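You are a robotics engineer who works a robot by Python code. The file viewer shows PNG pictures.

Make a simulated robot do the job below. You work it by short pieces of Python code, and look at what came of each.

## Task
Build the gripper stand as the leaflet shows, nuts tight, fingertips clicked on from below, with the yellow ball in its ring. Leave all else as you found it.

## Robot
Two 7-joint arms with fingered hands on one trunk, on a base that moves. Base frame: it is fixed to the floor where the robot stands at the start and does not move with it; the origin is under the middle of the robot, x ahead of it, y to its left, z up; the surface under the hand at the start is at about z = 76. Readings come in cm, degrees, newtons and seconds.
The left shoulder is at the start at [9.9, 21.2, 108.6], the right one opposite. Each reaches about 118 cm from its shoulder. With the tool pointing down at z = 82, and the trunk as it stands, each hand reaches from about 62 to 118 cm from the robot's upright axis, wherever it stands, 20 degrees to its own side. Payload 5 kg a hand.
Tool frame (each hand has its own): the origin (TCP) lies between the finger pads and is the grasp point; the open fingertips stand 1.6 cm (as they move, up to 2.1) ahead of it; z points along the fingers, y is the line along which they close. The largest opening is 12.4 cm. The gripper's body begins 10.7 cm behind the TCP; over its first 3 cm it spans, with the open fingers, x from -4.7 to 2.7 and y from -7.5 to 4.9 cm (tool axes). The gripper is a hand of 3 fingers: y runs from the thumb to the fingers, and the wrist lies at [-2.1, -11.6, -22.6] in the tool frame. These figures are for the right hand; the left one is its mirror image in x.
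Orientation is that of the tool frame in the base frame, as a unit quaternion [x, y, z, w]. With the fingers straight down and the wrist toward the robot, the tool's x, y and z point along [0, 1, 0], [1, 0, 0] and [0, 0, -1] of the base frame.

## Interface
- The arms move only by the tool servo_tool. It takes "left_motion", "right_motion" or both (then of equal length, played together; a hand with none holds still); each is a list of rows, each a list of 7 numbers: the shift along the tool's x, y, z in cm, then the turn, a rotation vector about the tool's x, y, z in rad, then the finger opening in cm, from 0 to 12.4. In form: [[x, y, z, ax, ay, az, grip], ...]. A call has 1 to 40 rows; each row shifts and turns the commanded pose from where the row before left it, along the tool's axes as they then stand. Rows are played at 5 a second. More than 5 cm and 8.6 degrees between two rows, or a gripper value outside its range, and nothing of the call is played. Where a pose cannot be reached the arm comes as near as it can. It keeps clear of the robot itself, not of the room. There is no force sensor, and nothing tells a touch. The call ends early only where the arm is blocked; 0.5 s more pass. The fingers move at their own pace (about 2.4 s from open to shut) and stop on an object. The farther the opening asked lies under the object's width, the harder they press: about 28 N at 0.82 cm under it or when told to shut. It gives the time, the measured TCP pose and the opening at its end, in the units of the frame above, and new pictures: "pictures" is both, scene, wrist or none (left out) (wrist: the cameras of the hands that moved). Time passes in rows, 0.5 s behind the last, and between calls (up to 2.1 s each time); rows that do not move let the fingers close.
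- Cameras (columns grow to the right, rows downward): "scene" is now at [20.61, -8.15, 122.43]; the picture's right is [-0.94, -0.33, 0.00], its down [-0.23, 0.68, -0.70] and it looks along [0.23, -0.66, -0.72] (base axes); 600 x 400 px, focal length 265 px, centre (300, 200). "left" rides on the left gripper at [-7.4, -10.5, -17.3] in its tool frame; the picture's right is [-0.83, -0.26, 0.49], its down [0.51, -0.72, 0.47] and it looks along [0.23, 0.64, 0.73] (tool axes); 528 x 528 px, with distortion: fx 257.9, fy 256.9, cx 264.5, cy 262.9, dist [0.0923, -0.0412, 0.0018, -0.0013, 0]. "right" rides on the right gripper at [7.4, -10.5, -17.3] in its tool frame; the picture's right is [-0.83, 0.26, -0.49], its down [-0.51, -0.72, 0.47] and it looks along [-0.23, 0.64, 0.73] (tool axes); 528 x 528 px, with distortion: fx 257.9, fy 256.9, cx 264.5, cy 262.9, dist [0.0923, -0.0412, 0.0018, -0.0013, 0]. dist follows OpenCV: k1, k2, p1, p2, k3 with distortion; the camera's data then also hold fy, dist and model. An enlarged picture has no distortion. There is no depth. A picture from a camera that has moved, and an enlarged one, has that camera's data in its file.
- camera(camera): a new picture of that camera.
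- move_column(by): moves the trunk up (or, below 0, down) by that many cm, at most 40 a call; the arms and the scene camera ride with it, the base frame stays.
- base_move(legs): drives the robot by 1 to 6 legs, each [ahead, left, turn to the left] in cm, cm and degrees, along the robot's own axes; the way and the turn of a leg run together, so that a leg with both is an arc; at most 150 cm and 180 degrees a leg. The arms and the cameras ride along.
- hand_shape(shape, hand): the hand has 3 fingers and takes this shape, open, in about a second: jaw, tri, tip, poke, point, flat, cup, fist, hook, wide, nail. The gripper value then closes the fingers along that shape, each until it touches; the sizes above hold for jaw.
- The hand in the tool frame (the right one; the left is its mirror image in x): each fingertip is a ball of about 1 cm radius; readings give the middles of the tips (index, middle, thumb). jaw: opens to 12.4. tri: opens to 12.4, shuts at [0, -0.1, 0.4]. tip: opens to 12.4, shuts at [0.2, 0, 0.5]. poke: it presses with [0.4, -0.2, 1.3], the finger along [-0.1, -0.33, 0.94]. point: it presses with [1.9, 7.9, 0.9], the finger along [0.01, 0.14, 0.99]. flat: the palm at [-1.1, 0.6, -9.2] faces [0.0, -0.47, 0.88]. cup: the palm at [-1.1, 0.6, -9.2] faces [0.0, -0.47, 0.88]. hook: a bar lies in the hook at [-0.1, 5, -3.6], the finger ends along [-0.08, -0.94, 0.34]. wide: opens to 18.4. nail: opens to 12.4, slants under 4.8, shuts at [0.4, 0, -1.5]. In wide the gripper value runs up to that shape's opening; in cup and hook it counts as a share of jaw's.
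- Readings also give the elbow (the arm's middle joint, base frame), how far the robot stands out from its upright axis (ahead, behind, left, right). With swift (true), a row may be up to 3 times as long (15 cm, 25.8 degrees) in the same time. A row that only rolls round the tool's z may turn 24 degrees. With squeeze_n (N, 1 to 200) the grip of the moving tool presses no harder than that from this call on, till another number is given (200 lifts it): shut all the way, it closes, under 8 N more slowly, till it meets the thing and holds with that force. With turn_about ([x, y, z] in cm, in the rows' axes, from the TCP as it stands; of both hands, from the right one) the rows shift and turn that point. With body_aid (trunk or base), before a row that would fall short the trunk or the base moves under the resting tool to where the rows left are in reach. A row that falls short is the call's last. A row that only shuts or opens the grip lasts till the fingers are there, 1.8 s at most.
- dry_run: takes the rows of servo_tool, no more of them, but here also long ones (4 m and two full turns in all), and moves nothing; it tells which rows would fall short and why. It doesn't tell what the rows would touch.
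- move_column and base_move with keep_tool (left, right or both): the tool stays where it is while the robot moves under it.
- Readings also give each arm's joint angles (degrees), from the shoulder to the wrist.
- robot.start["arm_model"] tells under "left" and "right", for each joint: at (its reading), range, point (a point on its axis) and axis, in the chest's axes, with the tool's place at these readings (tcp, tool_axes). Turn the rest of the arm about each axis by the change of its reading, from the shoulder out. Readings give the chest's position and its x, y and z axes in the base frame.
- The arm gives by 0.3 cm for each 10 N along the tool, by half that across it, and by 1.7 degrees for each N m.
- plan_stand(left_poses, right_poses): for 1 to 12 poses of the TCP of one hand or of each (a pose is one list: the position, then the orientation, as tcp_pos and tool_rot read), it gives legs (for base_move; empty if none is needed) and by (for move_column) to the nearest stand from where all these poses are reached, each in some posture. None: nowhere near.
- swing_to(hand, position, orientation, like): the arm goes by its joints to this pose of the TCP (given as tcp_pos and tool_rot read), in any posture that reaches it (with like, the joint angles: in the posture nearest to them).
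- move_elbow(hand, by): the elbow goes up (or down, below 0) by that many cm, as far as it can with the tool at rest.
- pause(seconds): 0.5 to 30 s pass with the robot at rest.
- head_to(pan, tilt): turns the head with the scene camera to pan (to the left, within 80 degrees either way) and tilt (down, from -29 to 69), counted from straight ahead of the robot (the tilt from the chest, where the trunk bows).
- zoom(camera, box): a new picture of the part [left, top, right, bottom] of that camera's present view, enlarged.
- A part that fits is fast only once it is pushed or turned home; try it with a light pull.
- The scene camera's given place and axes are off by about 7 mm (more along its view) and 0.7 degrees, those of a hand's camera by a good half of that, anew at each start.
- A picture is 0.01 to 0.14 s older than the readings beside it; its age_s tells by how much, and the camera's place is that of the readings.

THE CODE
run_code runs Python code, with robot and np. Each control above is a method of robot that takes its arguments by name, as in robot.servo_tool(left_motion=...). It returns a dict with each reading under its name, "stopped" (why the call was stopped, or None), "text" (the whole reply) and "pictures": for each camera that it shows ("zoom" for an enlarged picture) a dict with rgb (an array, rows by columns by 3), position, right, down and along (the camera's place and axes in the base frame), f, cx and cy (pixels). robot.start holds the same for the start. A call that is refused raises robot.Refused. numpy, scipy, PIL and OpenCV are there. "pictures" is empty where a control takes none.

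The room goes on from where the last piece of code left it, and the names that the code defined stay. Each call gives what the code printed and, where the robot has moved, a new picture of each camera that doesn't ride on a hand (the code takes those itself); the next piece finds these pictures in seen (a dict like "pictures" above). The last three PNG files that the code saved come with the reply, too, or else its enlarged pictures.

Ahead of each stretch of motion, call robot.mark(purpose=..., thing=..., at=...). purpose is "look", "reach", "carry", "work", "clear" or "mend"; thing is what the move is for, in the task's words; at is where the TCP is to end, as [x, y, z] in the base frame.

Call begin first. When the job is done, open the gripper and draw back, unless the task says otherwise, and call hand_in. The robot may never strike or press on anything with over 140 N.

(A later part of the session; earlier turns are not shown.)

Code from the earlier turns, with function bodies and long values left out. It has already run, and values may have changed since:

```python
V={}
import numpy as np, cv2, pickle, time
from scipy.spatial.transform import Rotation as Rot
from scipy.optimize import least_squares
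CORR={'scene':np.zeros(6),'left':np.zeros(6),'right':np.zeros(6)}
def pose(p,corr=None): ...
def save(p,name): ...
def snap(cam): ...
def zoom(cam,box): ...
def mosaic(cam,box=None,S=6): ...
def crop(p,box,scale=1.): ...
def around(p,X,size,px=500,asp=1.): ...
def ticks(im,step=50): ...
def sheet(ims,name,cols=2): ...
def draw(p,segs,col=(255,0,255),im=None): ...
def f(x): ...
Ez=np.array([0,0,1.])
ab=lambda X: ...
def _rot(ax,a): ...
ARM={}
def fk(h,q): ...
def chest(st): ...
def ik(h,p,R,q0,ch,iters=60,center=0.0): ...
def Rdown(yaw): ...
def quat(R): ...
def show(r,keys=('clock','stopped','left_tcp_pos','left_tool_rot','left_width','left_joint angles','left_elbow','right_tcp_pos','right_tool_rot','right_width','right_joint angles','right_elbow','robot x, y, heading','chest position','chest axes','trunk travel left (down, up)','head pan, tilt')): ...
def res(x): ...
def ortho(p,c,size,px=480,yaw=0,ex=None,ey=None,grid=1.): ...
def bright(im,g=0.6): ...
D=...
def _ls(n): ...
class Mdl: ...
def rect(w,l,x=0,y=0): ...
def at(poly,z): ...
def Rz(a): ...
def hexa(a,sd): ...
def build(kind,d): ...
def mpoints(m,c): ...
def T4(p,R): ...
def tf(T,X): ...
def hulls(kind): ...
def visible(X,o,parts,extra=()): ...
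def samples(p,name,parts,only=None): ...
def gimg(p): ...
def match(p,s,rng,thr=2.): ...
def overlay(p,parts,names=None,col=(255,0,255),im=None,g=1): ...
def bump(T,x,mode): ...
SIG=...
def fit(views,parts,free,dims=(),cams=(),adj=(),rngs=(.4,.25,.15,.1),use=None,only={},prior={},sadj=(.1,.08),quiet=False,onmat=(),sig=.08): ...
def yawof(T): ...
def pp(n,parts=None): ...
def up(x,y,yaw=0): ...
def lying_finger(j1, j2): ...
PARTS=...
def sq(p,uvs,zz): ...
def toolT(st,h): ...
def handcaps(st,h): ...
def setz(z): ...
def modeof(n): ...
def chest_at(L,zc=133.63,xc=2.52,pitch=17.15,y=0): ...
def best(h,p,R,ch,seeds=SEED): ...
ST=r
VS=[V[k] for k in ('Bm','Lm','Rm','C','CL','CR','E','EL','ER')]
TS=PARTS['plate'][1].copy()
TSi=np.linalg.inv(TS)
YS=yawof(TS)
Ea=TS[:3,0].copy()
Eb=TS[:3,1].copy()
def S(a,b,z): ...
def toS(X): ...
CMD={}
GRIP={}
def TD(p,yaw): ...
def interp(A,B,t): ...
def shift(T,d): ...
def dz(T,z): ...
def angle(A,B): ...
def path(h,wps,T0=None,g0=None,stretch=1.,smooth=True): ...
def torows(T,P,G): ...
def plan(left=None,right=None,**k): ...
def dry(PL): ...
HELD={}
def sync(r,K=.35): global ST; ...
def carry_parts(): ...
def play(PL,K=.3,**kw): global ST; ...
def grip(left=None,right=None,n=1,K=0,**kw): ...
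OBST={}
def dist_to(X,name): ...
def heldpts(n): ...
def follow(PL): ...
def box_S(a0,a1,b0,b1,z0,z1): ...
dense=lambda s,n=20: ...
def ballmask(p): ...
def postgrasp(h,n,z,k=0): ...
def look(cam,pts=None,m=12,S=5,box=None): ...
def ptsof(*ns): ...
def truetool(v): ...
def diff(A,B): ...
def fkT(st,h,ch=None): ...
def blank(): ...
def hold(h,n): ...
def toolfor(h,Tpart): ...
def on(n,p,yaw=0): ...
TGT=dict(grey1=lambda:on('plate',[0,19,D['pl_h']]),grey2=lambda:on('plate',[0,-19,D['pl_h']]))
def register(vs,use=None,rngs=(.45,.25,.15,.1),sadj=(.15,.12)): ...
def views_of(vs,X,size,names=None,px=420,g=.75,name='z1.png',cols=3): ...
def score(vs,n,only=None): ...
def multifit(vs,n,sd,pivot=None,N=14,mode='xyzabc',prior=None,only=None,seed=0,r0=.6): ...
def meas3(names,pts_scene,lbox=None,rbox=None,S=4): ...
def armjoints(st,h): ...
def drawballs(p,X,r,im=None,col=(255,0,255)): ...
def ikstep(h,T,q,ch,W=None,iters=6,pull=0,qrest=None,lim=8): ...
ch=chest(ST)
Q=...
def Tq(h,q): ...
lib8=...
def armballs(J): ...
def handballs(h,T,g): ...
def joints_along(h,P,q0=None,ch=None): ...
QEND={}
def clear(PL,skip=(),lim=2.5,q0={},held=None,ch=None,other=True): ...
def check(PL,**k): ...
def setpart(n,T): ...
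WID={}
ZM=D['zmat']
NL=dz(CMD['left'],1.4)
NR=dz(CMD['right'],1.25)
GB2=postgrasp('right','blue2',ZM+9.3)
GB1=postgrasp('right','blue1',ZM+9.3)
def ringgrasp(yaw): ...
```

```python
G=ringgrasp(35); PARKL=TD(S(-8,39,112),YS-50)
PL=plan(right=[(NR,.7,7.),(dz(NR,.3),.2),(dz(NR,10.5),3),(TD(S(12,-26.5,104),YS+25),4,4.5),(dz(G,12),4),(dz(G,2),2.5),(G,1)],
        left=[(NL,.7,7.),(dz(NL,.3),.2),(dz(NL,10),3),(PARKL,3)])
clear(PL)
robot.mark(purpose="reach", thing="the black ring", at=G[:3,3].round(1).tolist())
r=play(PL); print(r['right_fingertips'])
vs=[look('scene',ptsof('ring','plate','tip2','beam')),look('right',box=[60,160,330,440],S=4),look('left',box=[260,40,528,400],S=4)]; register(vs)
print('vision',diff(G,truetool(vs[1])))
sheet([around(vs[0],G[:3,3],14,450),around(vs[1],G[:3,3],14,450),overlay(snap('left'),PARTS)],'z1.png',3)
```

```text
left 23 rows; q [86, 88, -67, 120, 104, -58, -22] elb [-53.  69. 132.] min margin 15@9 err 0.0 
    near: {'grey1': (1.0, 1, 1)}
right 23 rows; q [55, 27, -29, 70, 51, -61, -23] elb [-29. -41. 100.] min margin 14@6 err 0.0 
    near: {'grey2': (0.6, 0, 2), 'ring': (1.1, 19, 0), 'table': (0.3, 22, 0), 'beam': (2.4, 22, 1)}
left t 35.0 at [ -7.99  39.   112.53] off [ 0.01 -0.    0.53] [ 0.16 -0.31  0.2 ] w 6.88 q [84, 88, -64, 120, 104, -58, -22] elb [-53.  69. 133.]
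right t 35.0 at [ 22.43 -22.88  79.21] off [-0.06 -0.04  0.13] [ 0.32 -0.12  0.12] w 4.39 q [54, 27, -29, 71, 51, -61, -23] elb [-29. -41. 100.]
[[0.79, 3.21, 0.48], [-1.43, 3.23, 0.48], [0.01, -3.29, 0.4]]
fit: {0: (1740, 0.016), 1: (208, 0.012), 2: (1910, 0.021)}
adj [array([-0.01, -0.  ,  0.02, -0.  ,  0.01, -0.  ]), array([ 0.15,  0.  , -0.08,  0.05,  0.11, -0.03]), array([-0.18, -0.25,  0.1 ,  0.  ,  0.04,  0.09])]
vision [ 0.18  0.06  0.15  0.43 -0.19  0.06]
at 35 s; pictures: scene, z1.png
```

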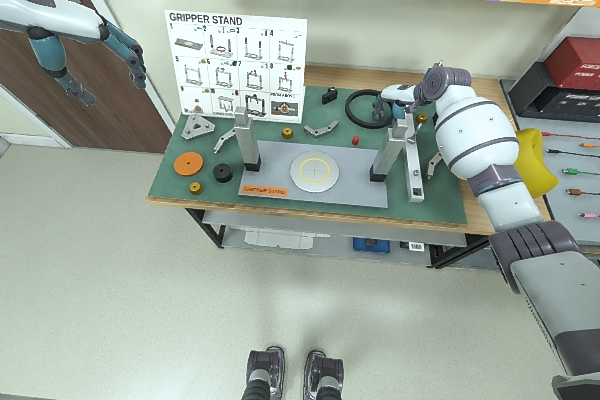

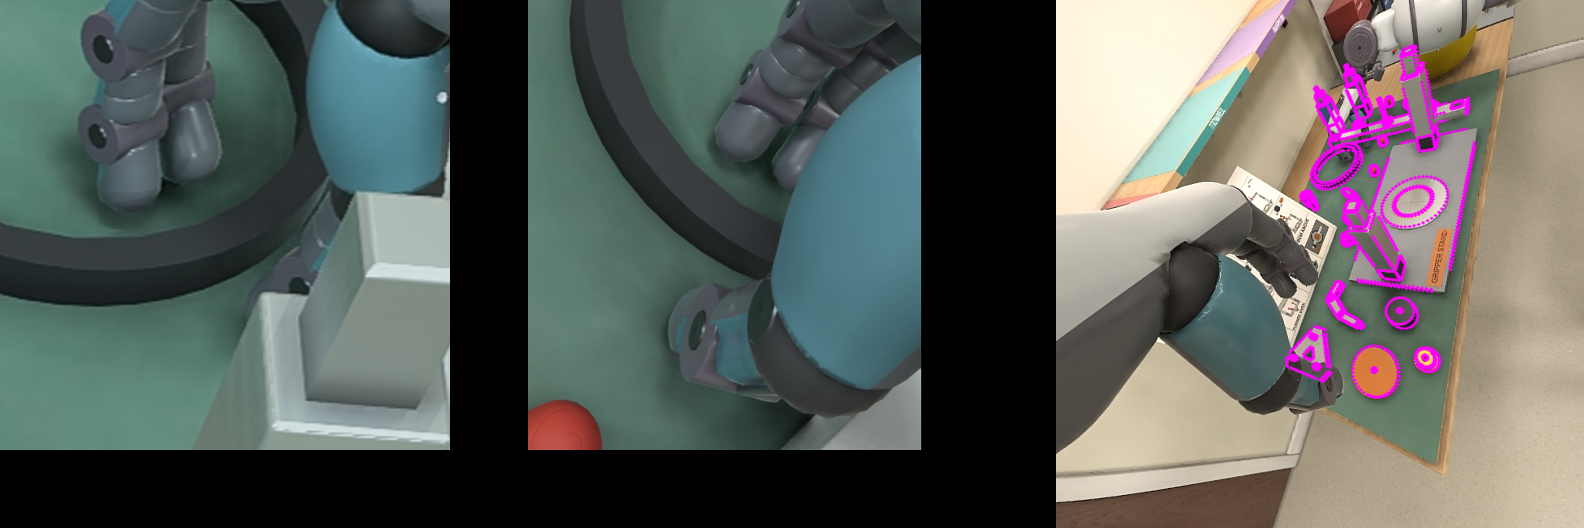

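```python
CMD['right']=interp(truetool(vs[1]),toolT(ST,'right'),.5); CMD['left']=toolT(ST,'left')
G=dz(G,-.07)
r=play({'right':([G]*7,[0.]*7)},K=0); print(r['right_fingertips']); hold('right','ring'); WID['right']=1.35
TGT['ring']=lambda:T4(tf(PARTS['plate'][1],[0,0,1.2]),PARTS['ring'][1][:3,:3])
Tp=toolfor('right',TGT['ring']())
PL=plan(right=[(dz(G,3),1.2),(shift(dz(G,27),-11*Ea),3.5),(shift(dz(Tp,26),-3*Eb),3.5),(dz(Tp,8),3.5),(dz(Tp,2.6),1.5)]); clear(PL)
sheet([zoom('right',[150,220,300,370])],'z1.png')
```

```text
right t 36.8 at [ 22.54 -23.01  78.9 ] off [ 0.05 -0.17 -0.11] [-0.23 -0.28  0.05] w 1.12 q [54, 27, -29, 71, 51, -60, -23] elb [-29. -41. 100.]
[[0.92, 1.31, 0.35], [-1.47, 1.25, 0.53], [0.01, -1.72, 0.28]]
right 28 rows; q [33, 33, -39, 122, 28, -73, 16] elb [-44. -45.  94.] min margin 11@18 err 0.0 
    near: {'beam/held': (1.4, 2, 9), 'table': (0.5, 0, 0), 'table/held': (0.3, 0, 9), 'plate/held': (2.0, 27, 9), 'plate': (2.2, 27, 0)}
at 37 s; pictures: scene, z1.png
```

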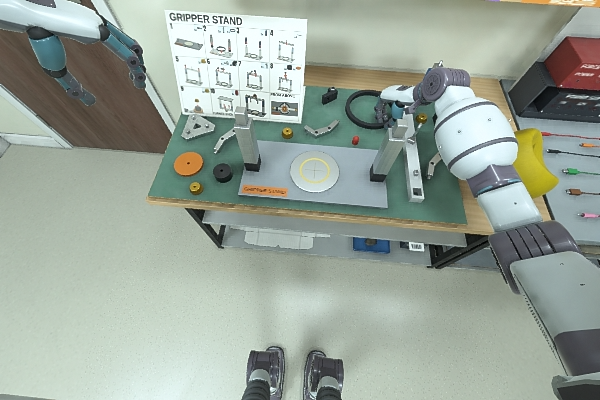

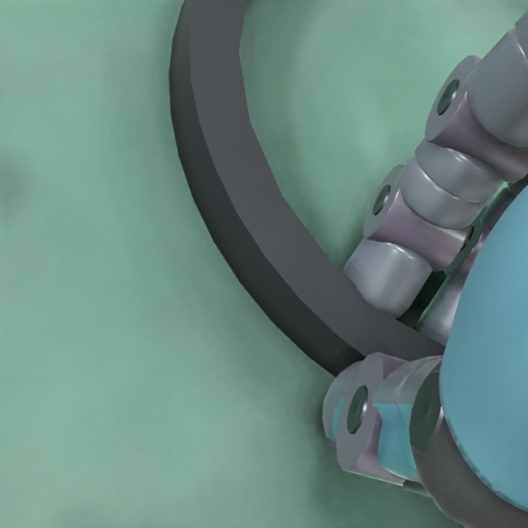

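```python
robot.mark(purpose="carry", thing="the black ring, onto the plate round the white disc", at=Tp[:3,3].round(1).tolist())
r=play(plan(right=[(dz(G,3),1.2),(shift(dz(G,12),-4*Ea),3)]))
vs=[look('scene',ptsof('ring','plate')),look('right',box=[100,100,330,400],S=3),look('left',box=[260,40,528,300],S=4)]; register(vs)
multifit(vs,'ring',[.1,.1,.2,4,4,0],pivot=CMD['right'][:3,3],N=8,mode='xyzab',prior=[1,1,2,10,10],r0=.8)
views_of(vs,PARTS['ring'][1][:3,3],24,['ring'])
```

```text
right t 38.7 at [ 18.52 -22.85  90.98] off [ 0.03 -0.01 -0.03] [-0.36  0.01  0.05] w 0.9 q [54, 32, -27, 88, 51, -72, -13] elb [-30. -45. 102.]
fit: {0: (1478, 0.016), 1: (283, 0.015), 2: (1526, 0.022)}
adj [array([-0.02, -0.01,  0.02, -0.  ,  0.01,  0.01]), array([ 0.22,  0.11, -0.14, -0.02,  0.05,  0.01]), array([-0.2 , -0.11, -0.08,  0.07,  0.06, -0.04])]
fit: {0: (102, 0.014), 1: (67, 0.012), 2: (76, 0.016)}
ring scores [np.float64(0.79), np.float64(0.79), np.float64(0.79), np.float64(0.29), np.float64(0.24), np.float64(0.24)] moved [-0.21 -0.17 -0.89 -3.21  5.6  -0.19] sd [0.02 0.01 0.02 0.08 0.09]
at 39 s; pictures: scene, z1.png
```

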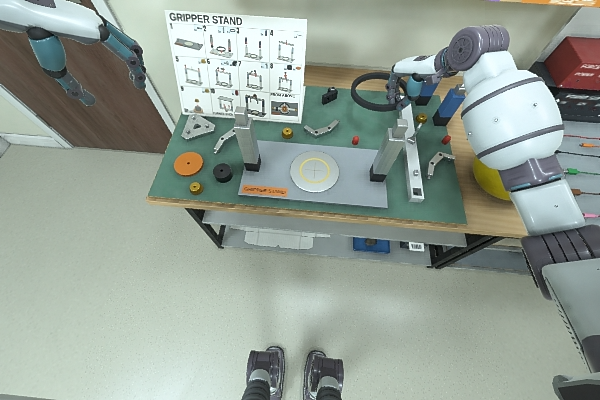

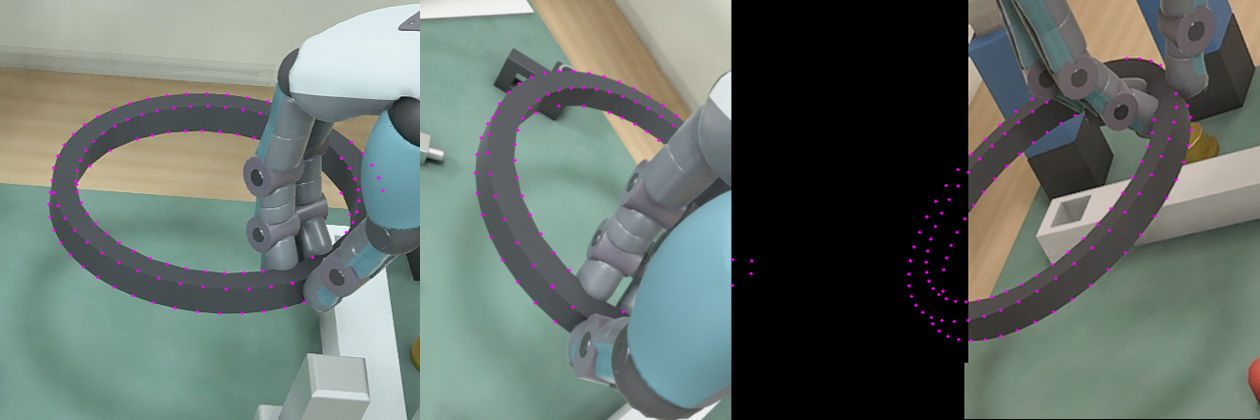

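```python
hold('right','ring')
def level(T,p):
    zz=T[:3,2]; v=np.cross(zz,Ez); R=Rot.from_rotvec(v/max(np.linalg.norm(v),1e-9)*np.arcsin(np.linalg.norm(v))).as_matrix(); return T4(p,R@T[:3,:3])
TGT['ring']=lambda:level(PARTS['ring'][1],tf(PARTS['plate'][1],[0,0,1.2]))
Tp=toolfor('right',TGT['ring']())
PL=plan(right=[(T4(S(11,-22,107.5),Tp[:3,:3]),3.5),(shift(dz(Tp,27),-3*Eb),3.5),(dz(Tp,9),3.5),(dz(Tp,3),1.5)]); clear(PL)
r=play(PL)
vs=[look('scene',ptsof('ring','plate')),look('right',box=[60,130,330,430],S=3),look('left',box=[260,100,528,330],S=4)]; register(vs)
multifit(vs,'ring',[.1,.1,.2,2,2,0],pivot=CMD['right'][:3,3],N=8,mode='xyzab',prior=[1,1,2,10,10],r0=.8); print(diff(TGT['ring'](),PARTS['ring'][1]))
views_of(vs,PARTS['ring'][1][:3,3],24,['ring'])
```

```text
right 24 rows; q [28, 33, -36, 124, 24, -66, 15] elb [-47. -45.  93.] min margin 8@13 err 0.0 
    near: {'plate': (2.5, 23, 0), 'plate/held': (2.4, 23, 9)}
right t 43.9 at [-7.2  -4.31 83.03] off [-0.19  0.19 -0.15] [-0.26 -0.   -0.1 ] w 0.91 q [29, 34, -38, 124, 24, -66, 16] elb [-47. -46.  93.]
fit: {0: (622, 0.018), 1: (285, 0.021), 2: (1430, 0.022)}
adj [array([ 0.02, -0.03,  0.04,  0.01,  0.03,  0.02]), array([ 0.17,  0.04, -0.1 ,  0.06,  0.04, -0.04]), array([-0.21, -0.12, -0.12,  0.06,  0.05, -0.04])]
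fit: {0: (87, 0.015), 1: (66, 0.013), 2: (105, 0.012)}
ring scores [np.float64(0.84), np.float64(0.84), np.float64(0.84), np.float64(0.84), np.float64(0.84), np.float64(0.84)] moved [-0.15  0.18  0.11 -0.34  0.41 -0.  ] sd [0.01 0.01 0.02 0.11 0.11]
[-0.21  0.23  3.06 -0.42  0.41 -0.  ]
at 44 s; pictures: scene, z1.png
```

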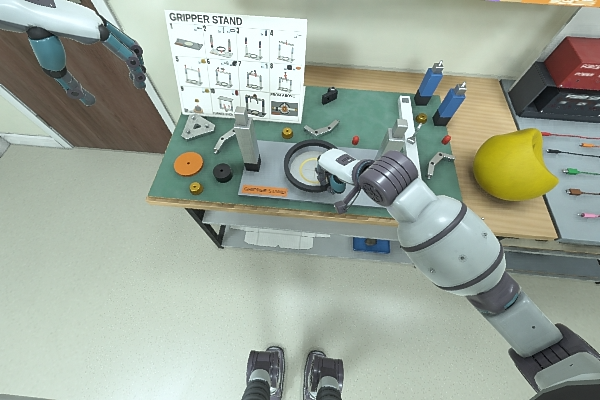

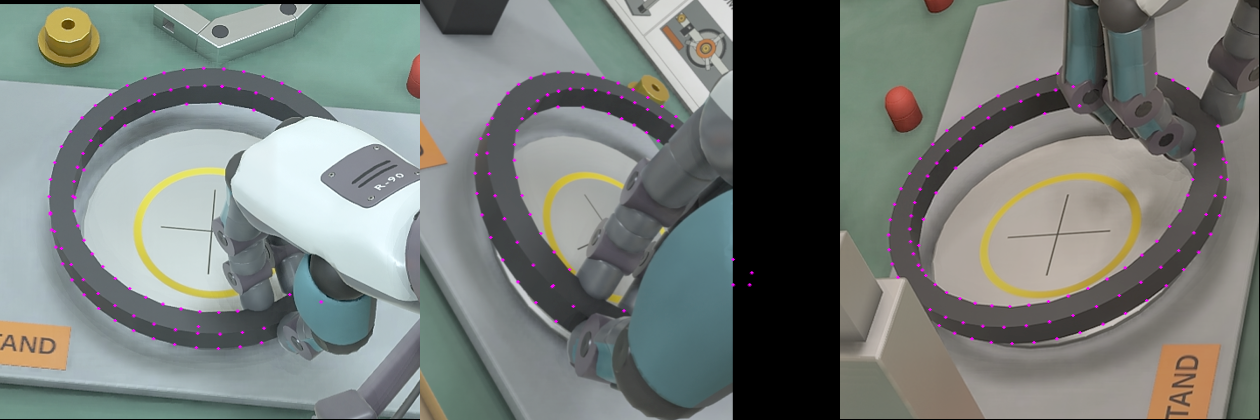

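```python
hold('right','ring'); Tt=TGT['ring'](); Tp=toolfor('right',Tt)
tips=tf(Tp,np.array(ST['right_fingertips'])); gap=79.07+1.0-tips[:2,2].min(); print('ring must stay',gap,'above the plate')
gap=max(gap,0)+.02
PL=plan(right=[(dz(Tp,1.6),.7),(dz(Tp,gap),.4)]); P,Gs=PL['right']; P+=[P[-1]]*4; Gs+=[0.,3.5,3.5,3.5]
r=play(PL,K=0); HELD.clear(); setpart('ring',Tt)
vs=[look('scene',ptsof('ring','plate')),look('right',box=[60,130,330,430],S=3),look('left',box=[260,100,528,330],S=4)]; register(vs,[n for n in PARTS if n!='ring'])
multifit(vs,'ring',[.1,.1,.2,1,1,0],N=5,mode='xyzab',r0=.5); print(diff(Tt,PARTS['ring'][1]))
views_of(vs,PARTS['ring'][1][:3,3],24,['ring'])
```

```text
ring must stay 0.410578806174172 above the plate
right t 47.8 at [-6.81 -4.65 80.48] off [0.06 0.03 0.06] [-0.17  0.25 -0.05] w 3.59 q [27, 34, -38, 121, 23, -62, 15] elb [-47. -46.  93.]
fit: {0: (609, 0.021), 1: (258, 0.014), 2: (1478, 0.022)}
adj [array([ 0.  , -0.02,  0.02,  0.  ,  0.01,  0.02]), array([ 0.25,  0.12, -0.13,  0.01,  0.05,  0.05]), array([-0.2 , -0.12, -0.12,  0.06,  0.06, -0.04])]
fit: {0: (89, 0.01), 1: (65, 0.016), 2: (107, 0.015)}
ring scores [np.float64(0.81), np.float64(0.81), np.float64(0.81), np.float64(0.8), np.float64(0.8)] moved [-0.05 -0.06  0.1  -0.01  0.16 -0.  ] sd [0.01 0.01 0.02 0.12 0.11]
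[-0.05 -0.06  0.1  -0.01  0.16 -0.  ]
at 48 s; pictures: scene, z1.png
```

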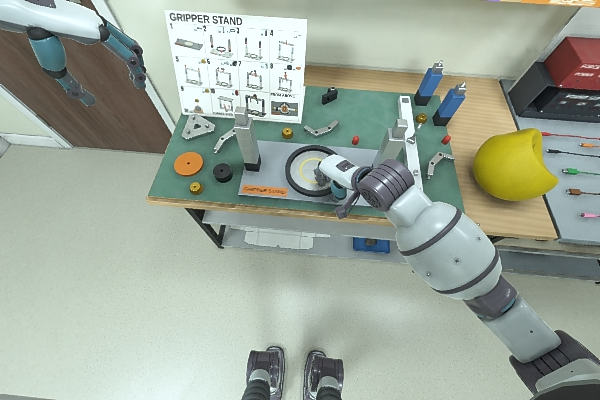

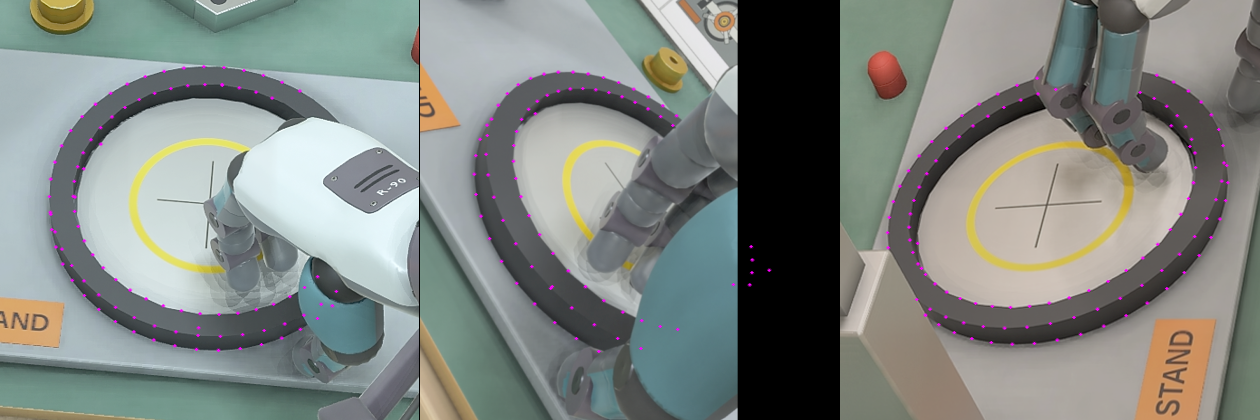

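```python
HE=[]
def logview(v):
    o,R=pose(v); HE.append((v['cam'],T4(*pose({k:v[k] for k in ('position','right','down','along','cam')},np.zeros(6))),T4(o,R)))
for v in list(VS)+[V[k] for k in('FL','FR','G','GL','GR')]+vs: logview(v)
def register(vs,use=None,rngs=(.45,.25,.15,.1),sadj=(.15,.12),log=True):
    use=use or [n for n in PARTS if n not in [x[0] for x in HELD.values()]]
    fit(vs,PARTS,{},use=use,adj=range(len(vs)),rngs=rngs,sadj=sadj)
    print('adj',[v['adj'].round(2).tolist() for v in vs])
    if log:
        for v in vs: logview(v)
def handeye(apply=True):
    cams=['scene','left','right']; c0=S(0,0,90)
    def W(x): R=Rot.from_rotvec(np.radians(x[21:24])).as_matrix(); return T4(c0-R@c0+x[18:21],R)
    def f(x):
        out=[]; Wm=W(x)
        for c,N,F in HE:
            k=x[6*cams.index(c):][:6]; A=N@T4(k[:3],Rot.from_rotvec(np.radians(k[3:])).as_matrix()); d=diff(Wm@F,A); out+=list(d/.09)
        for i,c in enumerate(cams): out+=list(x[6*i:6*i+6]/SIG[c])
        return out+list(x[18:]/.5)
    s=least_squares(f,np.r_[np.concatenate([CORR[c] for c in cams]),np.zeros(6)]); x=s.x
    print('rms',np.sqrt(np.mean(s.fun[:6*len(HE)]**2))*.09,'world',x[18:],[ (c,x[6*i:6*i+6].round(2).tolist()) for i,c in enumerate(cams)])
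    if apply:
        global TS,TSi,ZM
        Wm=W(np.r_[x[:21],0,0,x[23]])
        for i,c in enumerate(cams): CORR[c]=x[6*i:6*i+6].copy()
        for n in PARTS: setpart(n,Wm@PARTS[n][1])
        for i,(c,N,F) in enumerate(HE): HE[i]=(c,N,Wm@F)
        D['zmat']+=x[20]; ZM=D['zmat']; TS=PARTS['plate'][1].copy(); TS[2,3]=0; TSi=np.linalg.inv(TS); print('zmat',ZM)
handeye()
def Ry(a): return Rot.from_euler('y',a,degrees=True).as_matrix()
def Rx(a): return Rot.from_euler('x',a,degrees=True).as_matrix()
def bluegrasp(n,phi=30):
    T=PARTS[n][1]; R=Rdown(yawof(T)+90)@Ry(-phi); G=T4(tf(T,[0,0,8.6]),R); return shift(G,G[:3,0]*.3-G[:3,2]*.45)
G=bluegrasp('blue2'); print(G[:3,2]@Ea,G[:3,0]@Ez)
C0=CMD['right']
def back(T,d): return shift(T,-T[:3,2]*d)
PL=plan(right=[(dz(C0,3),1.5),(T4(S(-10,-8,96),interp(C0,G,.3)[:3,:3]),4,7.5),(T4(S(-10,-26,104),interp(C0,G,.65)[:3,:3]),4),(T4(S(8,-41,100),G[:3,:3]),4),(back(G,9),3.5),(back(G,2),2),(G,1)]); clear(PL)
```

```text
rms 0.0477906792608346 world [ 0.12 -0.1  -0.09  0.04  0.03  0.06] [('scene', [0.01, -0.54, -0.1, -0.35, 0.57, -0.39]), ('left', [0.57, -0.04, 0.54, 0.11, 0.22, 0.07]), ('right', [0.13, -0.26, -0.22, -0.35, -0.26, -0.14])]
zmat 77.19723202468694
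0.4995251854214545 -0.49999999999999994
right 28 rows; q [65, 39, -33, 51, 92, -70, -115] elb [-27. -49. 110.] min margin 7@7 err 0.0 
    near: {'plate': (0.6, 0, 0), 'ring': (0.7, 1, 0), 'table': (1.7, 0, 0), 'blue2': (1.3, 26, 1), 'ball/arm': (3.3, 27, 5), 'ball': (1.5, 27, 4)}
at 48 s; pictures: none, as the robot has not moved
```

```python
G=bluegrasp('blue2',15)
PL=plan(right=[(dz(C0,3),1.5),(T4(S(-10,-8,96),interp(C0,G,.3)[:3,:3]),4,7.5),(T4(S(-9,-26,104),interp(C0,G,.65)[:3,:3]),4),(T4(S(10,-40,102),G[:3,:3]),4),(back(G,10),3.5),(back(G,2),2),(G,1)]); check(PL); q1=QEND['right']
Gr=np.linalg.inv(G)@PARTS['blue2'][1]
for k in (0,-90):
    Tp=on('grey1',[0,0,D['grey_h']],k)@np.linalg.inv(Gr)
    P=path('right',[(dz(G,3),1.5),(shift(dz(G,10),-6*Ea),3),(T4(S(8,-34,113),interp(G,Tp,.2)[:3,:3]),4),(T4(S(0,-19,116),interp(G,Tp,.5)[:3,:3]),4),(shift(dz(Tp,9),-6*Eb),4),(dz(Tp,7.5),2),(dz(Tp,4.8),1.5)],T0=G,g0=0); WID['right']=4
    clear({'right':P},q0={'right':q1},held={'right':('blue2',Gr)})
```

```text
29 rows; every row is in reach
right 29 rows; q [77, 32, -37, 31, 86, -82, -112] elb [-20. -44. 115.] min margin 10@6 err 0.0 
    near: {'plate': (0.6, 0, 0), 'ring': (0.7, 1, 0), 'table': (1.7, 0, 0), 'shelf/arm': (1.8, 28, 5), 'blue2': (1.1, 28, 2)}
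right 30 rows; q [78, 14, -55, 107, 63, -82, -18] elb [-16. -29. 112.] min margin 26@10 err 0.0 
    near: {'nut3/held': (2.3, 0, 9), 'shelf/arm': (1.8, 1, 5), 'table/held': (0.3, 0, 9), 'grey1/held': (1.2, 29, 9)}
right 30 rows; q [98, 4, -81, 102, 44, -114, 79] elb [-10. -20. 126.] min margin 0@20 err 2.5 
    near: {'nut3/held': (2.3, 0, 9), 'shelf/arm': (1.8, 1, 5), 'table/held': (0.3, 0, 9), 'otherarm': (3.2, 29), 'grey1/held': (1.2, 29, 9)}
at 48 s; pictures: scene
```

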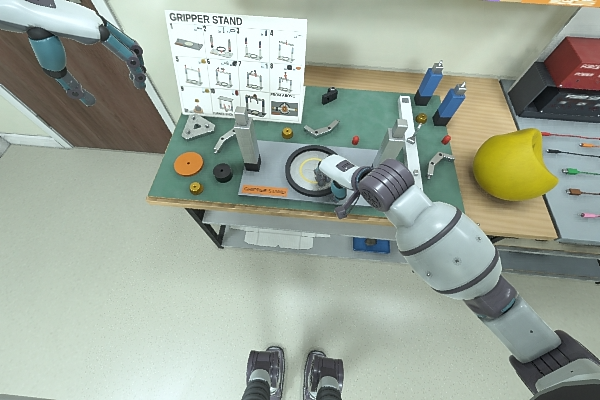

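```python
G=bluegrasp('blue2',24)
PL=plan(right=[(dz(C0,3),1.5),(T4(S(-10,-8,96),interp(C0,G,.3)[:3,:3]),4,7.5),(T4(S(-9,-26,104),interp(C0,G,.65)[:3,:3]),4),(T4(S(10,-40,102),G[:3,:3]),4),(back(G,10),3.5),(back(G,2),2),(G,1)]); clear(PL)
robot.mark(purpose="reach", thing="a blue post", at=G[:3,3].round(1).tolist())
r=play(PL)
vs=[look('scene',ptsof('blue1','blue2','beam','ring')),look('right',box=[60,130,380,460],S=3)]; register(vs)
print('vision',diff(G,truetool(vs[1])))
sheet([around(vs[0],G[:3,3],16,450),overlay(around(vs[1],G[:3,3],16,450),PARTS,['blue2','blue1'])],'z1.png',3)
```

```text
right 29 rows; q [69, 37, -34, 45, 90, -75, -113] elb [-25. -47. 111.] min margin 8@7 err 0.0 
    near: {'plate': (0.6, 0, 0), 'ring': (0.7, 1, 0), 'table': (1.7, 0, 0), 'blue2': (1.1, 28, 2), 'ball/arm': (4.2, 28, 5), 'shelf/arm': (5.2, 28, 5)}
right t 54.0 at [ 25.75 -42.73  85.96] off [-0.02 -0.11 -0.13] [-0.06 -0.03  0.07] w 7.56 q [69, 36, -32, 45, 88, -76, -113] elb [-24. -47. 111.]
fit: {0: (1849, 0.016), 1: (600, 0.019)}
adj [[-0.02, 0.03, -0.0, -0.04, -0.01, -0.01], [0.22, 0.13, 0.19, 0.01, -0.07, 0.02]]
vision [0.16 0.16 0.1  0.13 0.11 0.15]
at 54 s; pictures: scene, z1.png
```

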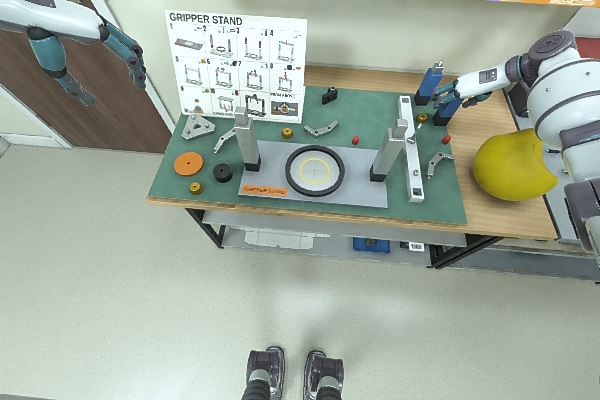

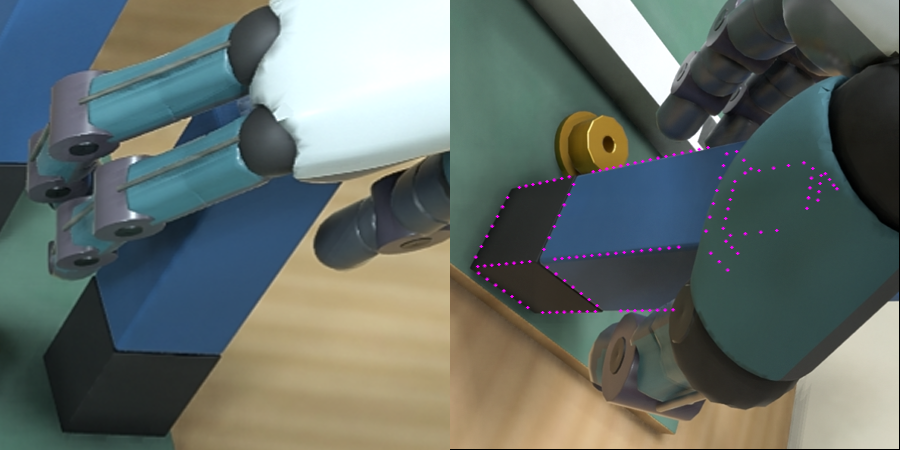

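```python
def handcaps(st,h):
    T=toolT(st,h); m=1 if h=='right' else -1; tips=np.array(st[h+'_fingertips'],float); C=[]
    i,mi,t=tips
    for tip,base in ((i,[m*1.2,3.3,-9.]),(mi,[-m*1.3,3.3,-9.])):
        base=np.array(base); mid=(tip+base)/2+[0,1.6,0]; C+=[(tip,mid,1.05),(mid,base,1.3)]
    base=np.array([0,-5,-11.]); mid=(t+base)/2+[0,-1.3,0]; C+=[(t,mid,1.15),(mid+(base-mid)*.2,base,2.3)]
    C+=[(np.array([-m*.8,2,-10.5]),np.array([-m*1.,-6,-16.]),3.4),(np.array([-m*1.5,-7,-17.]),np.array([-m*2.1,-11.6,-22.6]),4.5)]
    out=[(tf(T,a),tf(T,b),r) for a,b,r in C]; X,r,_=armballs(armjoints(st,h))
    return out+[(x,x+1e-3,rr-.3) for x,rr in zip(X[:11],r[:11])]
def settle(h,v=None):
    CMD[h]=interp(truetool(v),toolT(ST,h),.5) if v is not None else interp(CMD[h],toolT(ST,h),.5)
settle('right',vs[1]); G=shift(G,G[:3,1]*.1)
r=play({'right':([G]*7,[0.]*7)},K=0); print(r['right_fingertips']); hold('right','blue2'); WID['right']=3.9
TGT['blue2']=lambda:on('grey1',[0,0,D['grey_h']])
Tp=toolfor('right',TGT['blue2']())
PL=plan(right=[(dz(G,3),1.5),(shift(dz(G,10),-6*Ea),3),(T4(S(8,-34,113),Tp[:3,:3]),4),(T4(S(0,-19,117),Tp[:3,:3]),4),(shift(dz(Tp,9),-6*Eb),4),(dz(Tp,7.5),2),(dz(Tp,5.),1.3)]); clear(PL)
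robot.mark(purpose="carry", thing="a blue post, onto the left grey post", at=Tp[:3,3].round(1).tolist())
if r['right_width']>2.5: r=play(PL)
sheet([overlay(snap(c),PARTS,['blue2','grey1','grey2']) for c in ('left','right')],'z1.png')
```

```text
right t 55.9 at [ 25.65 -42.58  85.98] off [-0.11 -0.06 -0.11] [0.04 0.1  0.09] w 3.36 q [69, 36, -32, 45, 88, -76, -112] elb [-25. -47. 111.]
[[0.8, 2.42, 0.63], [-1.58, 2.48, 0.45], [-0.02, -3.47, 0.42]]
right 31 rows; q [76, 15, -56, 112, 54, -81, -20] elb [-17. -30. 110.] min margin 22@18 err 0.0 
    near: {'nut3/held': (2.3, 0, 9), 'shelf/arm': (5.3, 1, 5), 'table/held': (0.3, 0, 9), 'ball/arm': (4.3, 0, 5), 'grey1/held': (1.3, 30, 9)}
right t 62.4 at [ -0.4   19.17 111.2 ] off [ 0.05  0.07 -0.14] [-0.    0.16 -0.07] w 2.87 q [76, 15, -57, 112, 54, -81, -19] elb [-16. -30. 111.]
at 62 s; pictures: scene, z1.png
```

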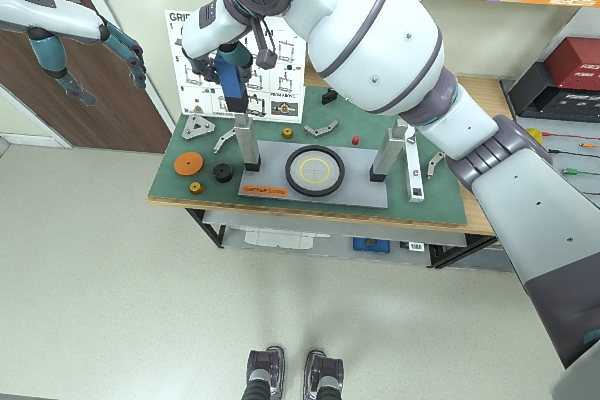

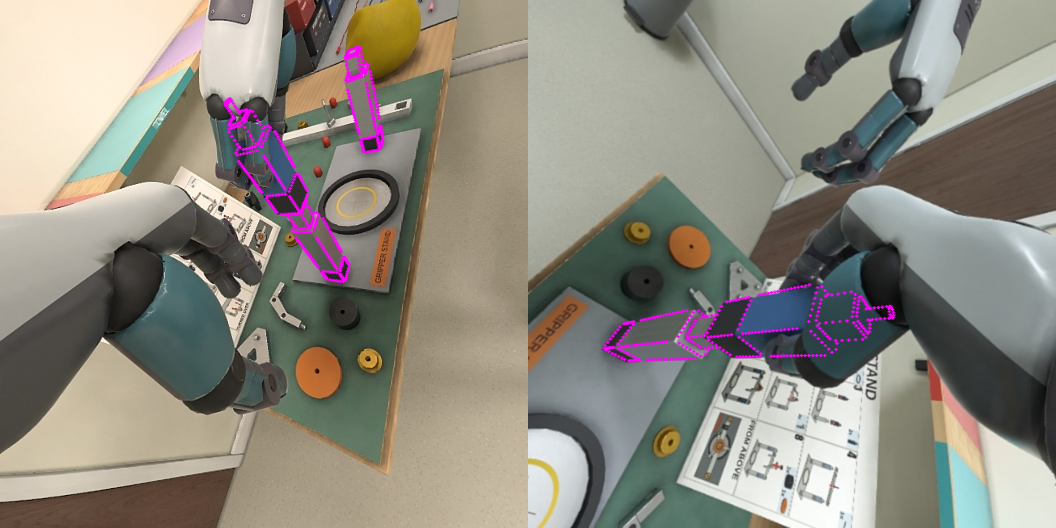

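```python
def views(pts,cams=('scene','left','right'),ctx=None,S=4,m=25):
    pts=np.array(pts).reshape(-1,3)
    return [look(c,np.vstack([pts,ctx]) if ctx is not None else pts,m=m,S=S) for c in cams]
vs=views(ptsof('blue2','grey1'),ctx=ptsof('ring','orange'))
register(vs,[n for n in PARTS if n not in('blue2','grey1')])
multifit(vs,'grey1',[.05,.05,.05,.3,.3,.5],N=3,r0=.3)
multifit(vs,'blue2',[.15,.15,.2,1.5,1.5,1.5],pivot=CMD['right'][:3,3],N=10,r0=.5); print(diff(TGT['blue2'](),PARTS['blue2'][1]))
views_of(vs,tf(PARTS['blue2'][1],[0,0,2]),22,['blue2','grey1'],px=480)
```

```text
fit: {0: (1375, 0.015), 1: (1716, 0.02), 2: (823, 0.014)}
adj [[-0.0, 0.01, 0.02, -0.05, 0.01, 0.01], [-0.08, 0.0, -0.08, 0.0, 0.06, -0.08], [0.09, 0.19, 0.12, -0.04, 0.08, -0.03]]
fit: {0: (156, 0.018), 1: (158, 0.02), 2: (130, 0.016)}
grey1 scores [np.float64(0.67), np.float64(0.67), np.float64(0.67)] moved [-0.01 -0.01 -0.02 -0.08  0.06 -0.9 ] sd [0.01 0.01 0.02 0.05 0.06 0.27]
fit: {0: (86, 0.015), 1: (81, 0.013), 2: (79, 0.012)}
blue2 scores [np.float64(0.66), np.float64(0.66), np.float64(0.66), np.float64(0.66), np.float64(0.66), np.float64(0.66)] moved [-0.09  0.05  0.08 -0.18  1.31 -1.75] sd [0.02 0.01 0.02 0.14 0.21 0.3 ]
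[-0.1   0.06  5.05 -0.09  1.29 -0.88]
at 62 s; pictures: z1.png
```

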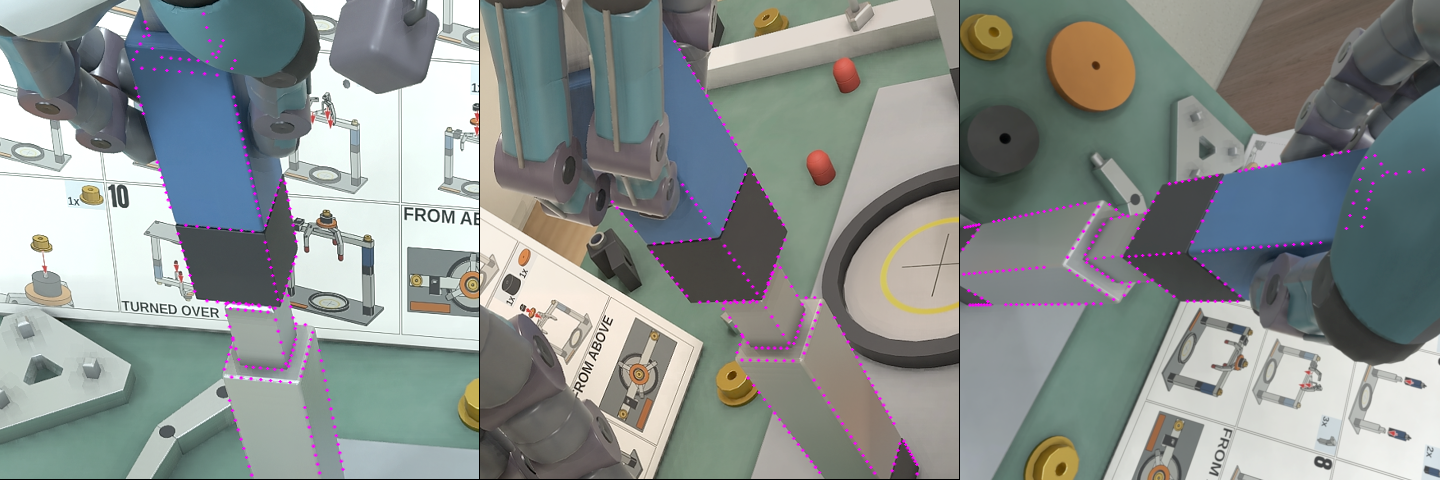

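```python
def insert(h,Tt,start,entry,press=.5,v=.7,K=0):
    """Tt: the part's seat; start/entry: heights over it"""
    hold(h,HELD[h][0]); up=Tt[:3,2]; f=lambda d:toolfor(h,shift(Tt,up*d))
    W=[(f(start),.3,None,1.),(f(entry-.5),.3)]
    if entry>1.3: W+=[(f(.4),v)]
    return plan(**{h:W+[(f(-press),.35)]})
Tt=TGT['blue2']()@T4([0,0,0],Rz(.4))
r=play(insert('right',Tt,4.45,4.07,press=.5),K=0); setpart('blue2',Tt)
vs=views(ptsof('blue2','grey1'),cams=('scene','left'),ctx=ptsof('ring'))
register(vs,[n for n in PARTS if n not in('blue2','grey1')])
multifit(vs,'grey1',[.05,.05,.05,.3,.3,.5],N=2,r0=.3)
multifit(vs,'blue2',[.1,.1,.3,.5,.5,1],N=5,r0=.4); print(diff(TGT['blue2'](),PARTS['blue2'][1]))
views_of(vs,tf(PARTS['blue2'][1],[0,0,2]),16,['blue2','grey1'],px=400)
```

```text
right t 65.6 at [ -0.59  19.22 106.06] off [-0.05  0.18  0.32] [-0.07 -0.22 -0.42] w 2.87 q [72, 16, -59, 112, 50, -76, -22] elb [-18. -31. 108.]
fit: {0: (1008, 0.016), 1: (850, 0.021)}
adj [[0.02, 0.01, 0.02, -0.04, 0.02, 0.02], [-0.11, -0.06, 0.06, -0.07, -0.02, -0.06]]
fit: {0: (109, 0.016), 1: (108, 0.019)}
grey1 scores [np.float64(0.76), np.float64(0.76)] moved [ 0.02 -0.    0.    0.05  0.11  1.26] sd [0.02 0.02 0.03 0.08 0.12 0.31]
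fit: {0: (83, 0.014), 1: (67, 0.016)}
blue2 scores [np.float64(0.67), np.float64(0.67), np.float64(0.67), np.float64(0.67), np.float64(0.67)] moved [ 0.05 -0.03  0.04 -0.23  0.25  0.52] sd [0.03 0.02 0.02 0.21 0.28 0.46]
[-0.02 -0.01  0.04 -0.28  0.13 -0.34]
at 66 s; pictures: scene, z1.png
```

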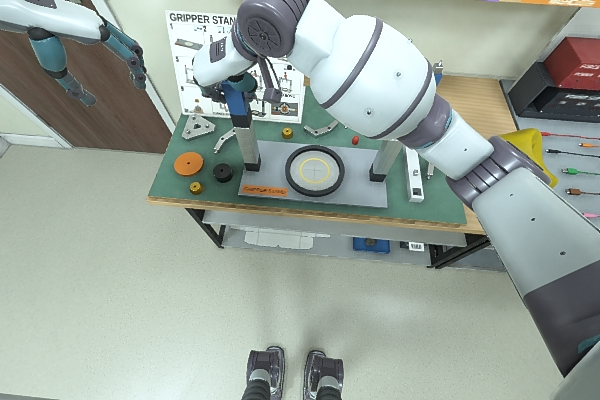

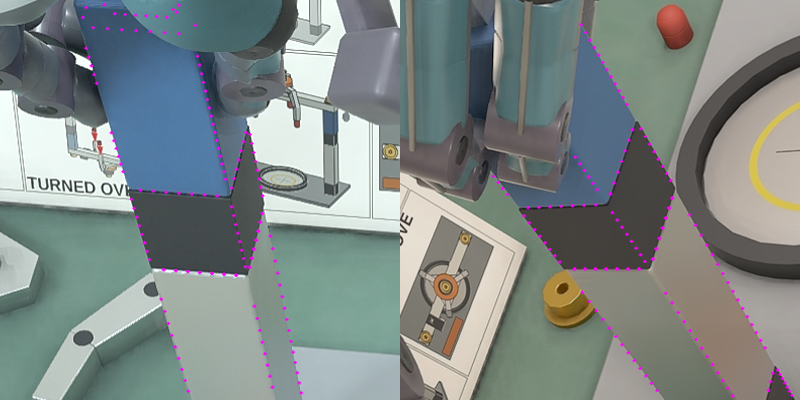

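```python
HELD.clear(); C0=CMD['right']; N=dz(C0,.35)
def release(h,N,g,n=3): return [(N,.5,g),(dz(N,.05),.05/n)]
G=bluegrasp('blue1',40); G=shift(G,G[:3,1]*.15)
PL=plan(right=release('right',N,7.5)+[(back(N,3),2),(back(N,10.5),3),(T4(S(-2,-8,116),N[:3,:3]),4.5),(T4(S(8,-33,105),interp(N,G,.6)[:3,:3]),4.5),(back(G,17),4),(back(G,3),3),(G,1.2)]); check(PL)
```

```text
34 rows; every row is in reach
right 34 rows; q [75, 26, -32, 28, 92, -65, -134] elb [-19. -40. 113.] min margin 18@13 err 0.0 
    near: {'blue2': (1.4, 0, 1), 'blue1': (1.2, 33, 1), 'shelf/arm': (2.2, 31, 5), 'ball/arm': (5.1, 31, 5)}
at 66 s; pictures: scene
```

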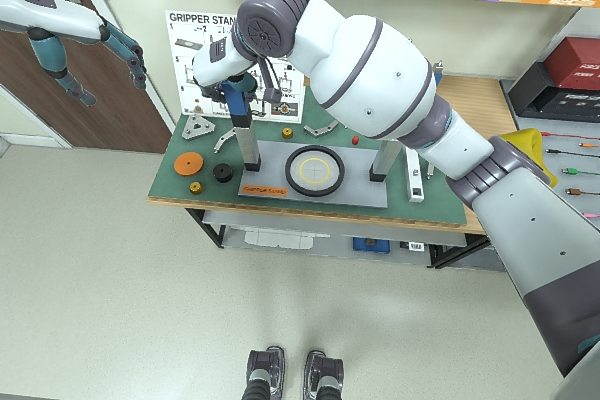

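```python
robot.mark(purpose="reach", thing="the second blue post", at=G[:3,3].round(1).tolist())
r=play(PL)
vs=[look('scene',ptsof('blue1','beam','ring')),look('right',box=[60,130,380,480],S=3)]; register(vs)
print('vision',diff(G,truetool(vs[1])))
sheet([around(vs[0],G[:3,3],16,400),overlay(around(vs[1],G[:3,3],16,400),PARTS,['blue1'])],'z1.png',3)
```

```text
right t 74.1 at [ 34.79 -37.12  85.99] off [-0.34 -0.14  0.04] [-0.03  0.11  0.02] w 7.43 q [74, 27, -30, 31, 90, -66, -133] elb [-19. -40. 112.]
fit: {0: (1688, 0.015), 1: (387, 0.014)}
adj [[-0.02, 0.03, -0.01, -0.04, -0.01, -0.0], [0.03, 0.17, 0.06, -0.04, -0.05, -0.06]]
vision [-0.21  0.12  0.29  0.03  0.06  0.04]
at 74 s; pictures: scene, z1.png
```

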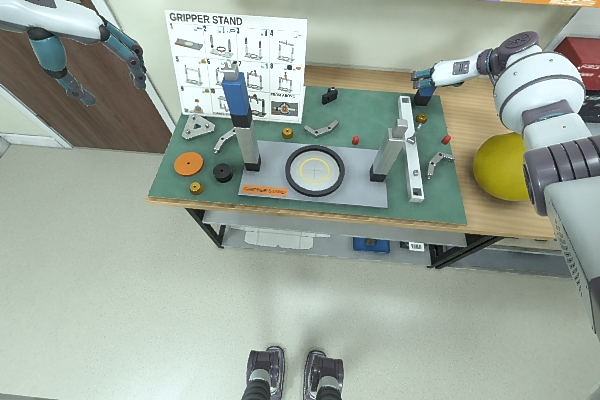

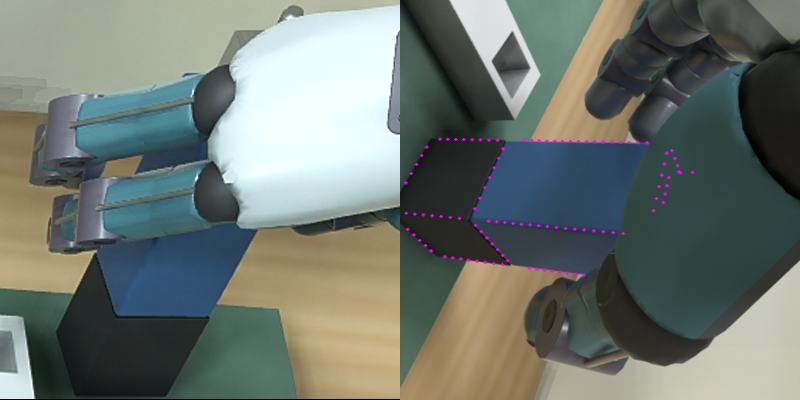

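```python
def close(h,G,n=4,g=0.,**kw):
    r=play({h:([G]*(n+2),[GRIP[h]]+[g]*(n+1))},K=0,**kw); print(r[h+'_fingertips']); return r
settle('right',vs[1]); r=close('right',G,2); hold('right','blue1')
TGT['blue1']=lambda:on('grey2',[0,0,D['grey_h']])
Tp=toolfor('right',TGT['blue1']())
PL=plan(right=[(shift(dz(G,2.8),-1*Ea),1.5),(shift(dz(G,8),-12*Ea),3),(T4(S(7,-33,113),Tp[:3,:3]),4),(shift(dz(Tp,9),-3*Eb),3.5),(dz(Tp,7.5),2),(dz(Tp,5.),1.3)]); clear(PL)
robot.mark(purpose="carry", thing="the second blue post, onto the right grey post", at=Tp[:3,3].round(1).tolist())
blank()
```

```text
right t 76.6 at [ 35.14 -37.07  85.87] off [ 0.01 -0.09 -0.08] [-0.13  0.09 -0.02] w 3.36 q [75, 26, -30, 28, 90, -66, -134] elb [-19. -40. 113.]
[[0.75, 2.45, 0.46], [-1.42, 2.53, 0.42], [0.01, -2.87, 0.26]]
right 22 rows; q [49, 58, -26, 130, 72, -62, -51] elb [-41. -61. 112.] min margin 14@19 err 0.0 
    near: {'shelf/arm': (1.7, 1, 5), 'table/held': (0.3, 0, 9), 'ball/arm': (5.2, 0, 5), 'nut3/held': (2.3, 3, 9), 'grey2/held': (1.3, 21, 9)}
at 77 s; pictures: scene
```

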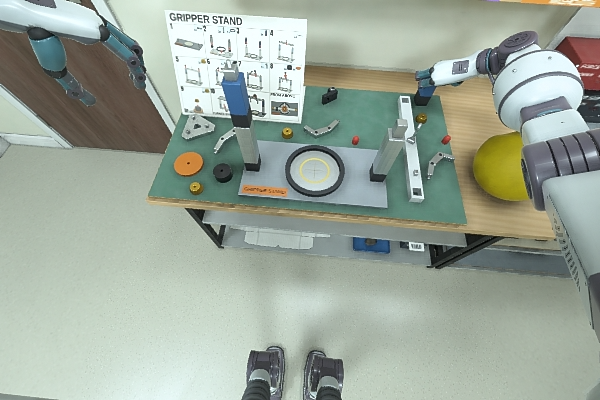

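```python
r=play(PL)
vs=views(ptsof('blue1','grey2'),ctx=ptsof('ring','tip2'))
register(vs,[n for n in PARTS if n not in('blue1','grey2')])
multifit(vs,'grey2',[.05,.05,.05,.3,.3,.5],N=3,r0=.3)
multifit(vs,'blue1',[.15,.15,.2,1.5,1.5,1.5],pivot=CMD['right'][:3,3],N=8,r0=.5); print(diff(TGT['blue1'](),PARTS['blue1'][1]))
views_of(vs,tf(PARTS['blue1'][1],[0,0,2]),22,['blue1','grey2'],px=420)
```

```text
right t 81.6 at [ -0.15 -18.77 111.08] off [ 0.37  0.08 -0.12] [ 0.25 -0.31  0.01] w 3.3 q [51, 59, -28, 130, 72, -60, -51] elb [-41. -61. 113.]
fit: {0: (1353, 0.016), 1: (935, 0.018), 2: (1126, 0.026)}
adj [[-0.03, 0.02, -0.0, -0.03, -0.02, 0.0], [-0.09, 0.1, -0.04, -0.06, 0.09, 0.07], [0.18, 0.19, 0.12, 0.13, 0.0, 0.02]]
fit: {0: (159, 0.022), 1: (172, 0.016), 2: (140, 0.018)}
grey2 scores [np.float64(0.68), np.float64(0.68), np.float64(0.68)] moved [-0.01 -0.03 -0.03 -0.02  0.07  0.05] sd [0.01 0.01 0.01 0.06 0.05 0.25]
fit: {0: (73, 0.02), 1: (72, 0.021), 2: (81, 0.02)}
blue1 scores [np.float64(0.66), np.float64(0.66), np.float64(0.66), np.float64(0.66), np.float64(0.66), np.float64(0.66)] moved [ 0.21  0.21 -0.09  0.28 -0.1  -0.49] sd [0.02 0.02 0.02 0.2  0.25 0.35]
[ 0.33  0.27  4.9   0.37 -0.27 -0.54]
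at 82 s; pictures: scene, z1.png
```

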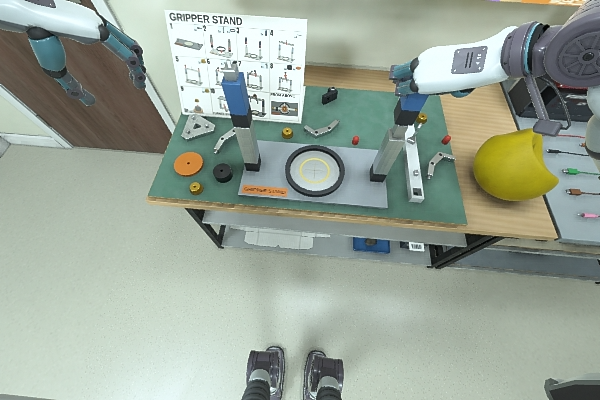

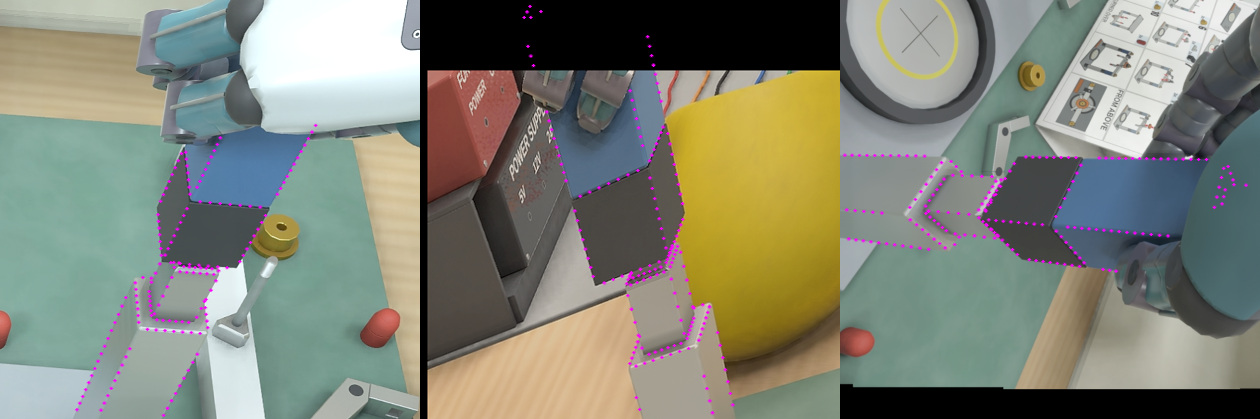

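```python
Tt=TGT['blue1']()
r=play(insert('right',Tt,4.45,4.07,press=.5),K=0); setpart('blue1',Tt)
vs=views(ptsof('blue1','grey2'),cams=('scene','left'),ctx=ptsof('ring'))
register(vs,[n for n in PARTS if n not in('blue1','grey2')])
multifit(vs,'grey2',[.05,.05,.05,.3,.3,.5],N=2,r0=.3)
multifit(vs,'blue1',[.1,.1,.3,.5,.5,1],N=5,r0=.4); print(diff(TGT['blue1'](),PARTS['blue1'][1]))
views_of(vs,tf(PARTS['blue1'][1],[0,0,2]),16,['blue1','grey2'],px=400)
```

```text
right t 84.7 at [ -0.59 -19.   106.08] off [0.11 0.05 0.31] [ 0.13 -0.5  -0.06] w 3.28 q [45, 60, -29, 129, 70, -56, -54] elb [-43. -61. 112.]
fit: {0: (1322, 0.017), 1: (916, 0.017)}
adj [[-0.03, 0.0, 0.02, -0.01, -0.01, 0.0], [0.01, -0.02, 0.02, -0.01, 0.06, -0.09]]
fit: {0: (114, 0.011), 1: (114, 0.014)}
grey2 scores [np.float64(0.78), np.float64(0.78)] moved [-0.02  0.07  0.07  0.15 -0.18  0.3 ] sd [0.01 0.02 0.02 0.09 0.08 0.28]
fit: {0: (71, 0.014), 1: (83, 0.011)}
blue1 scores [np.float64(0.73), np.float64(0.73), np.float64(0.73), np.float64(0.73), np.float64(0.73)] moved [-0.12  0.03  0.09  0.06 -0.14  0.81] sd [0.02 0.02 0.02 0.23 0.18 0.36]
[-0.04  0.01  0.03 -0.09  0.04  0.51]
at 85 s; pictures: scene, z1.png
```

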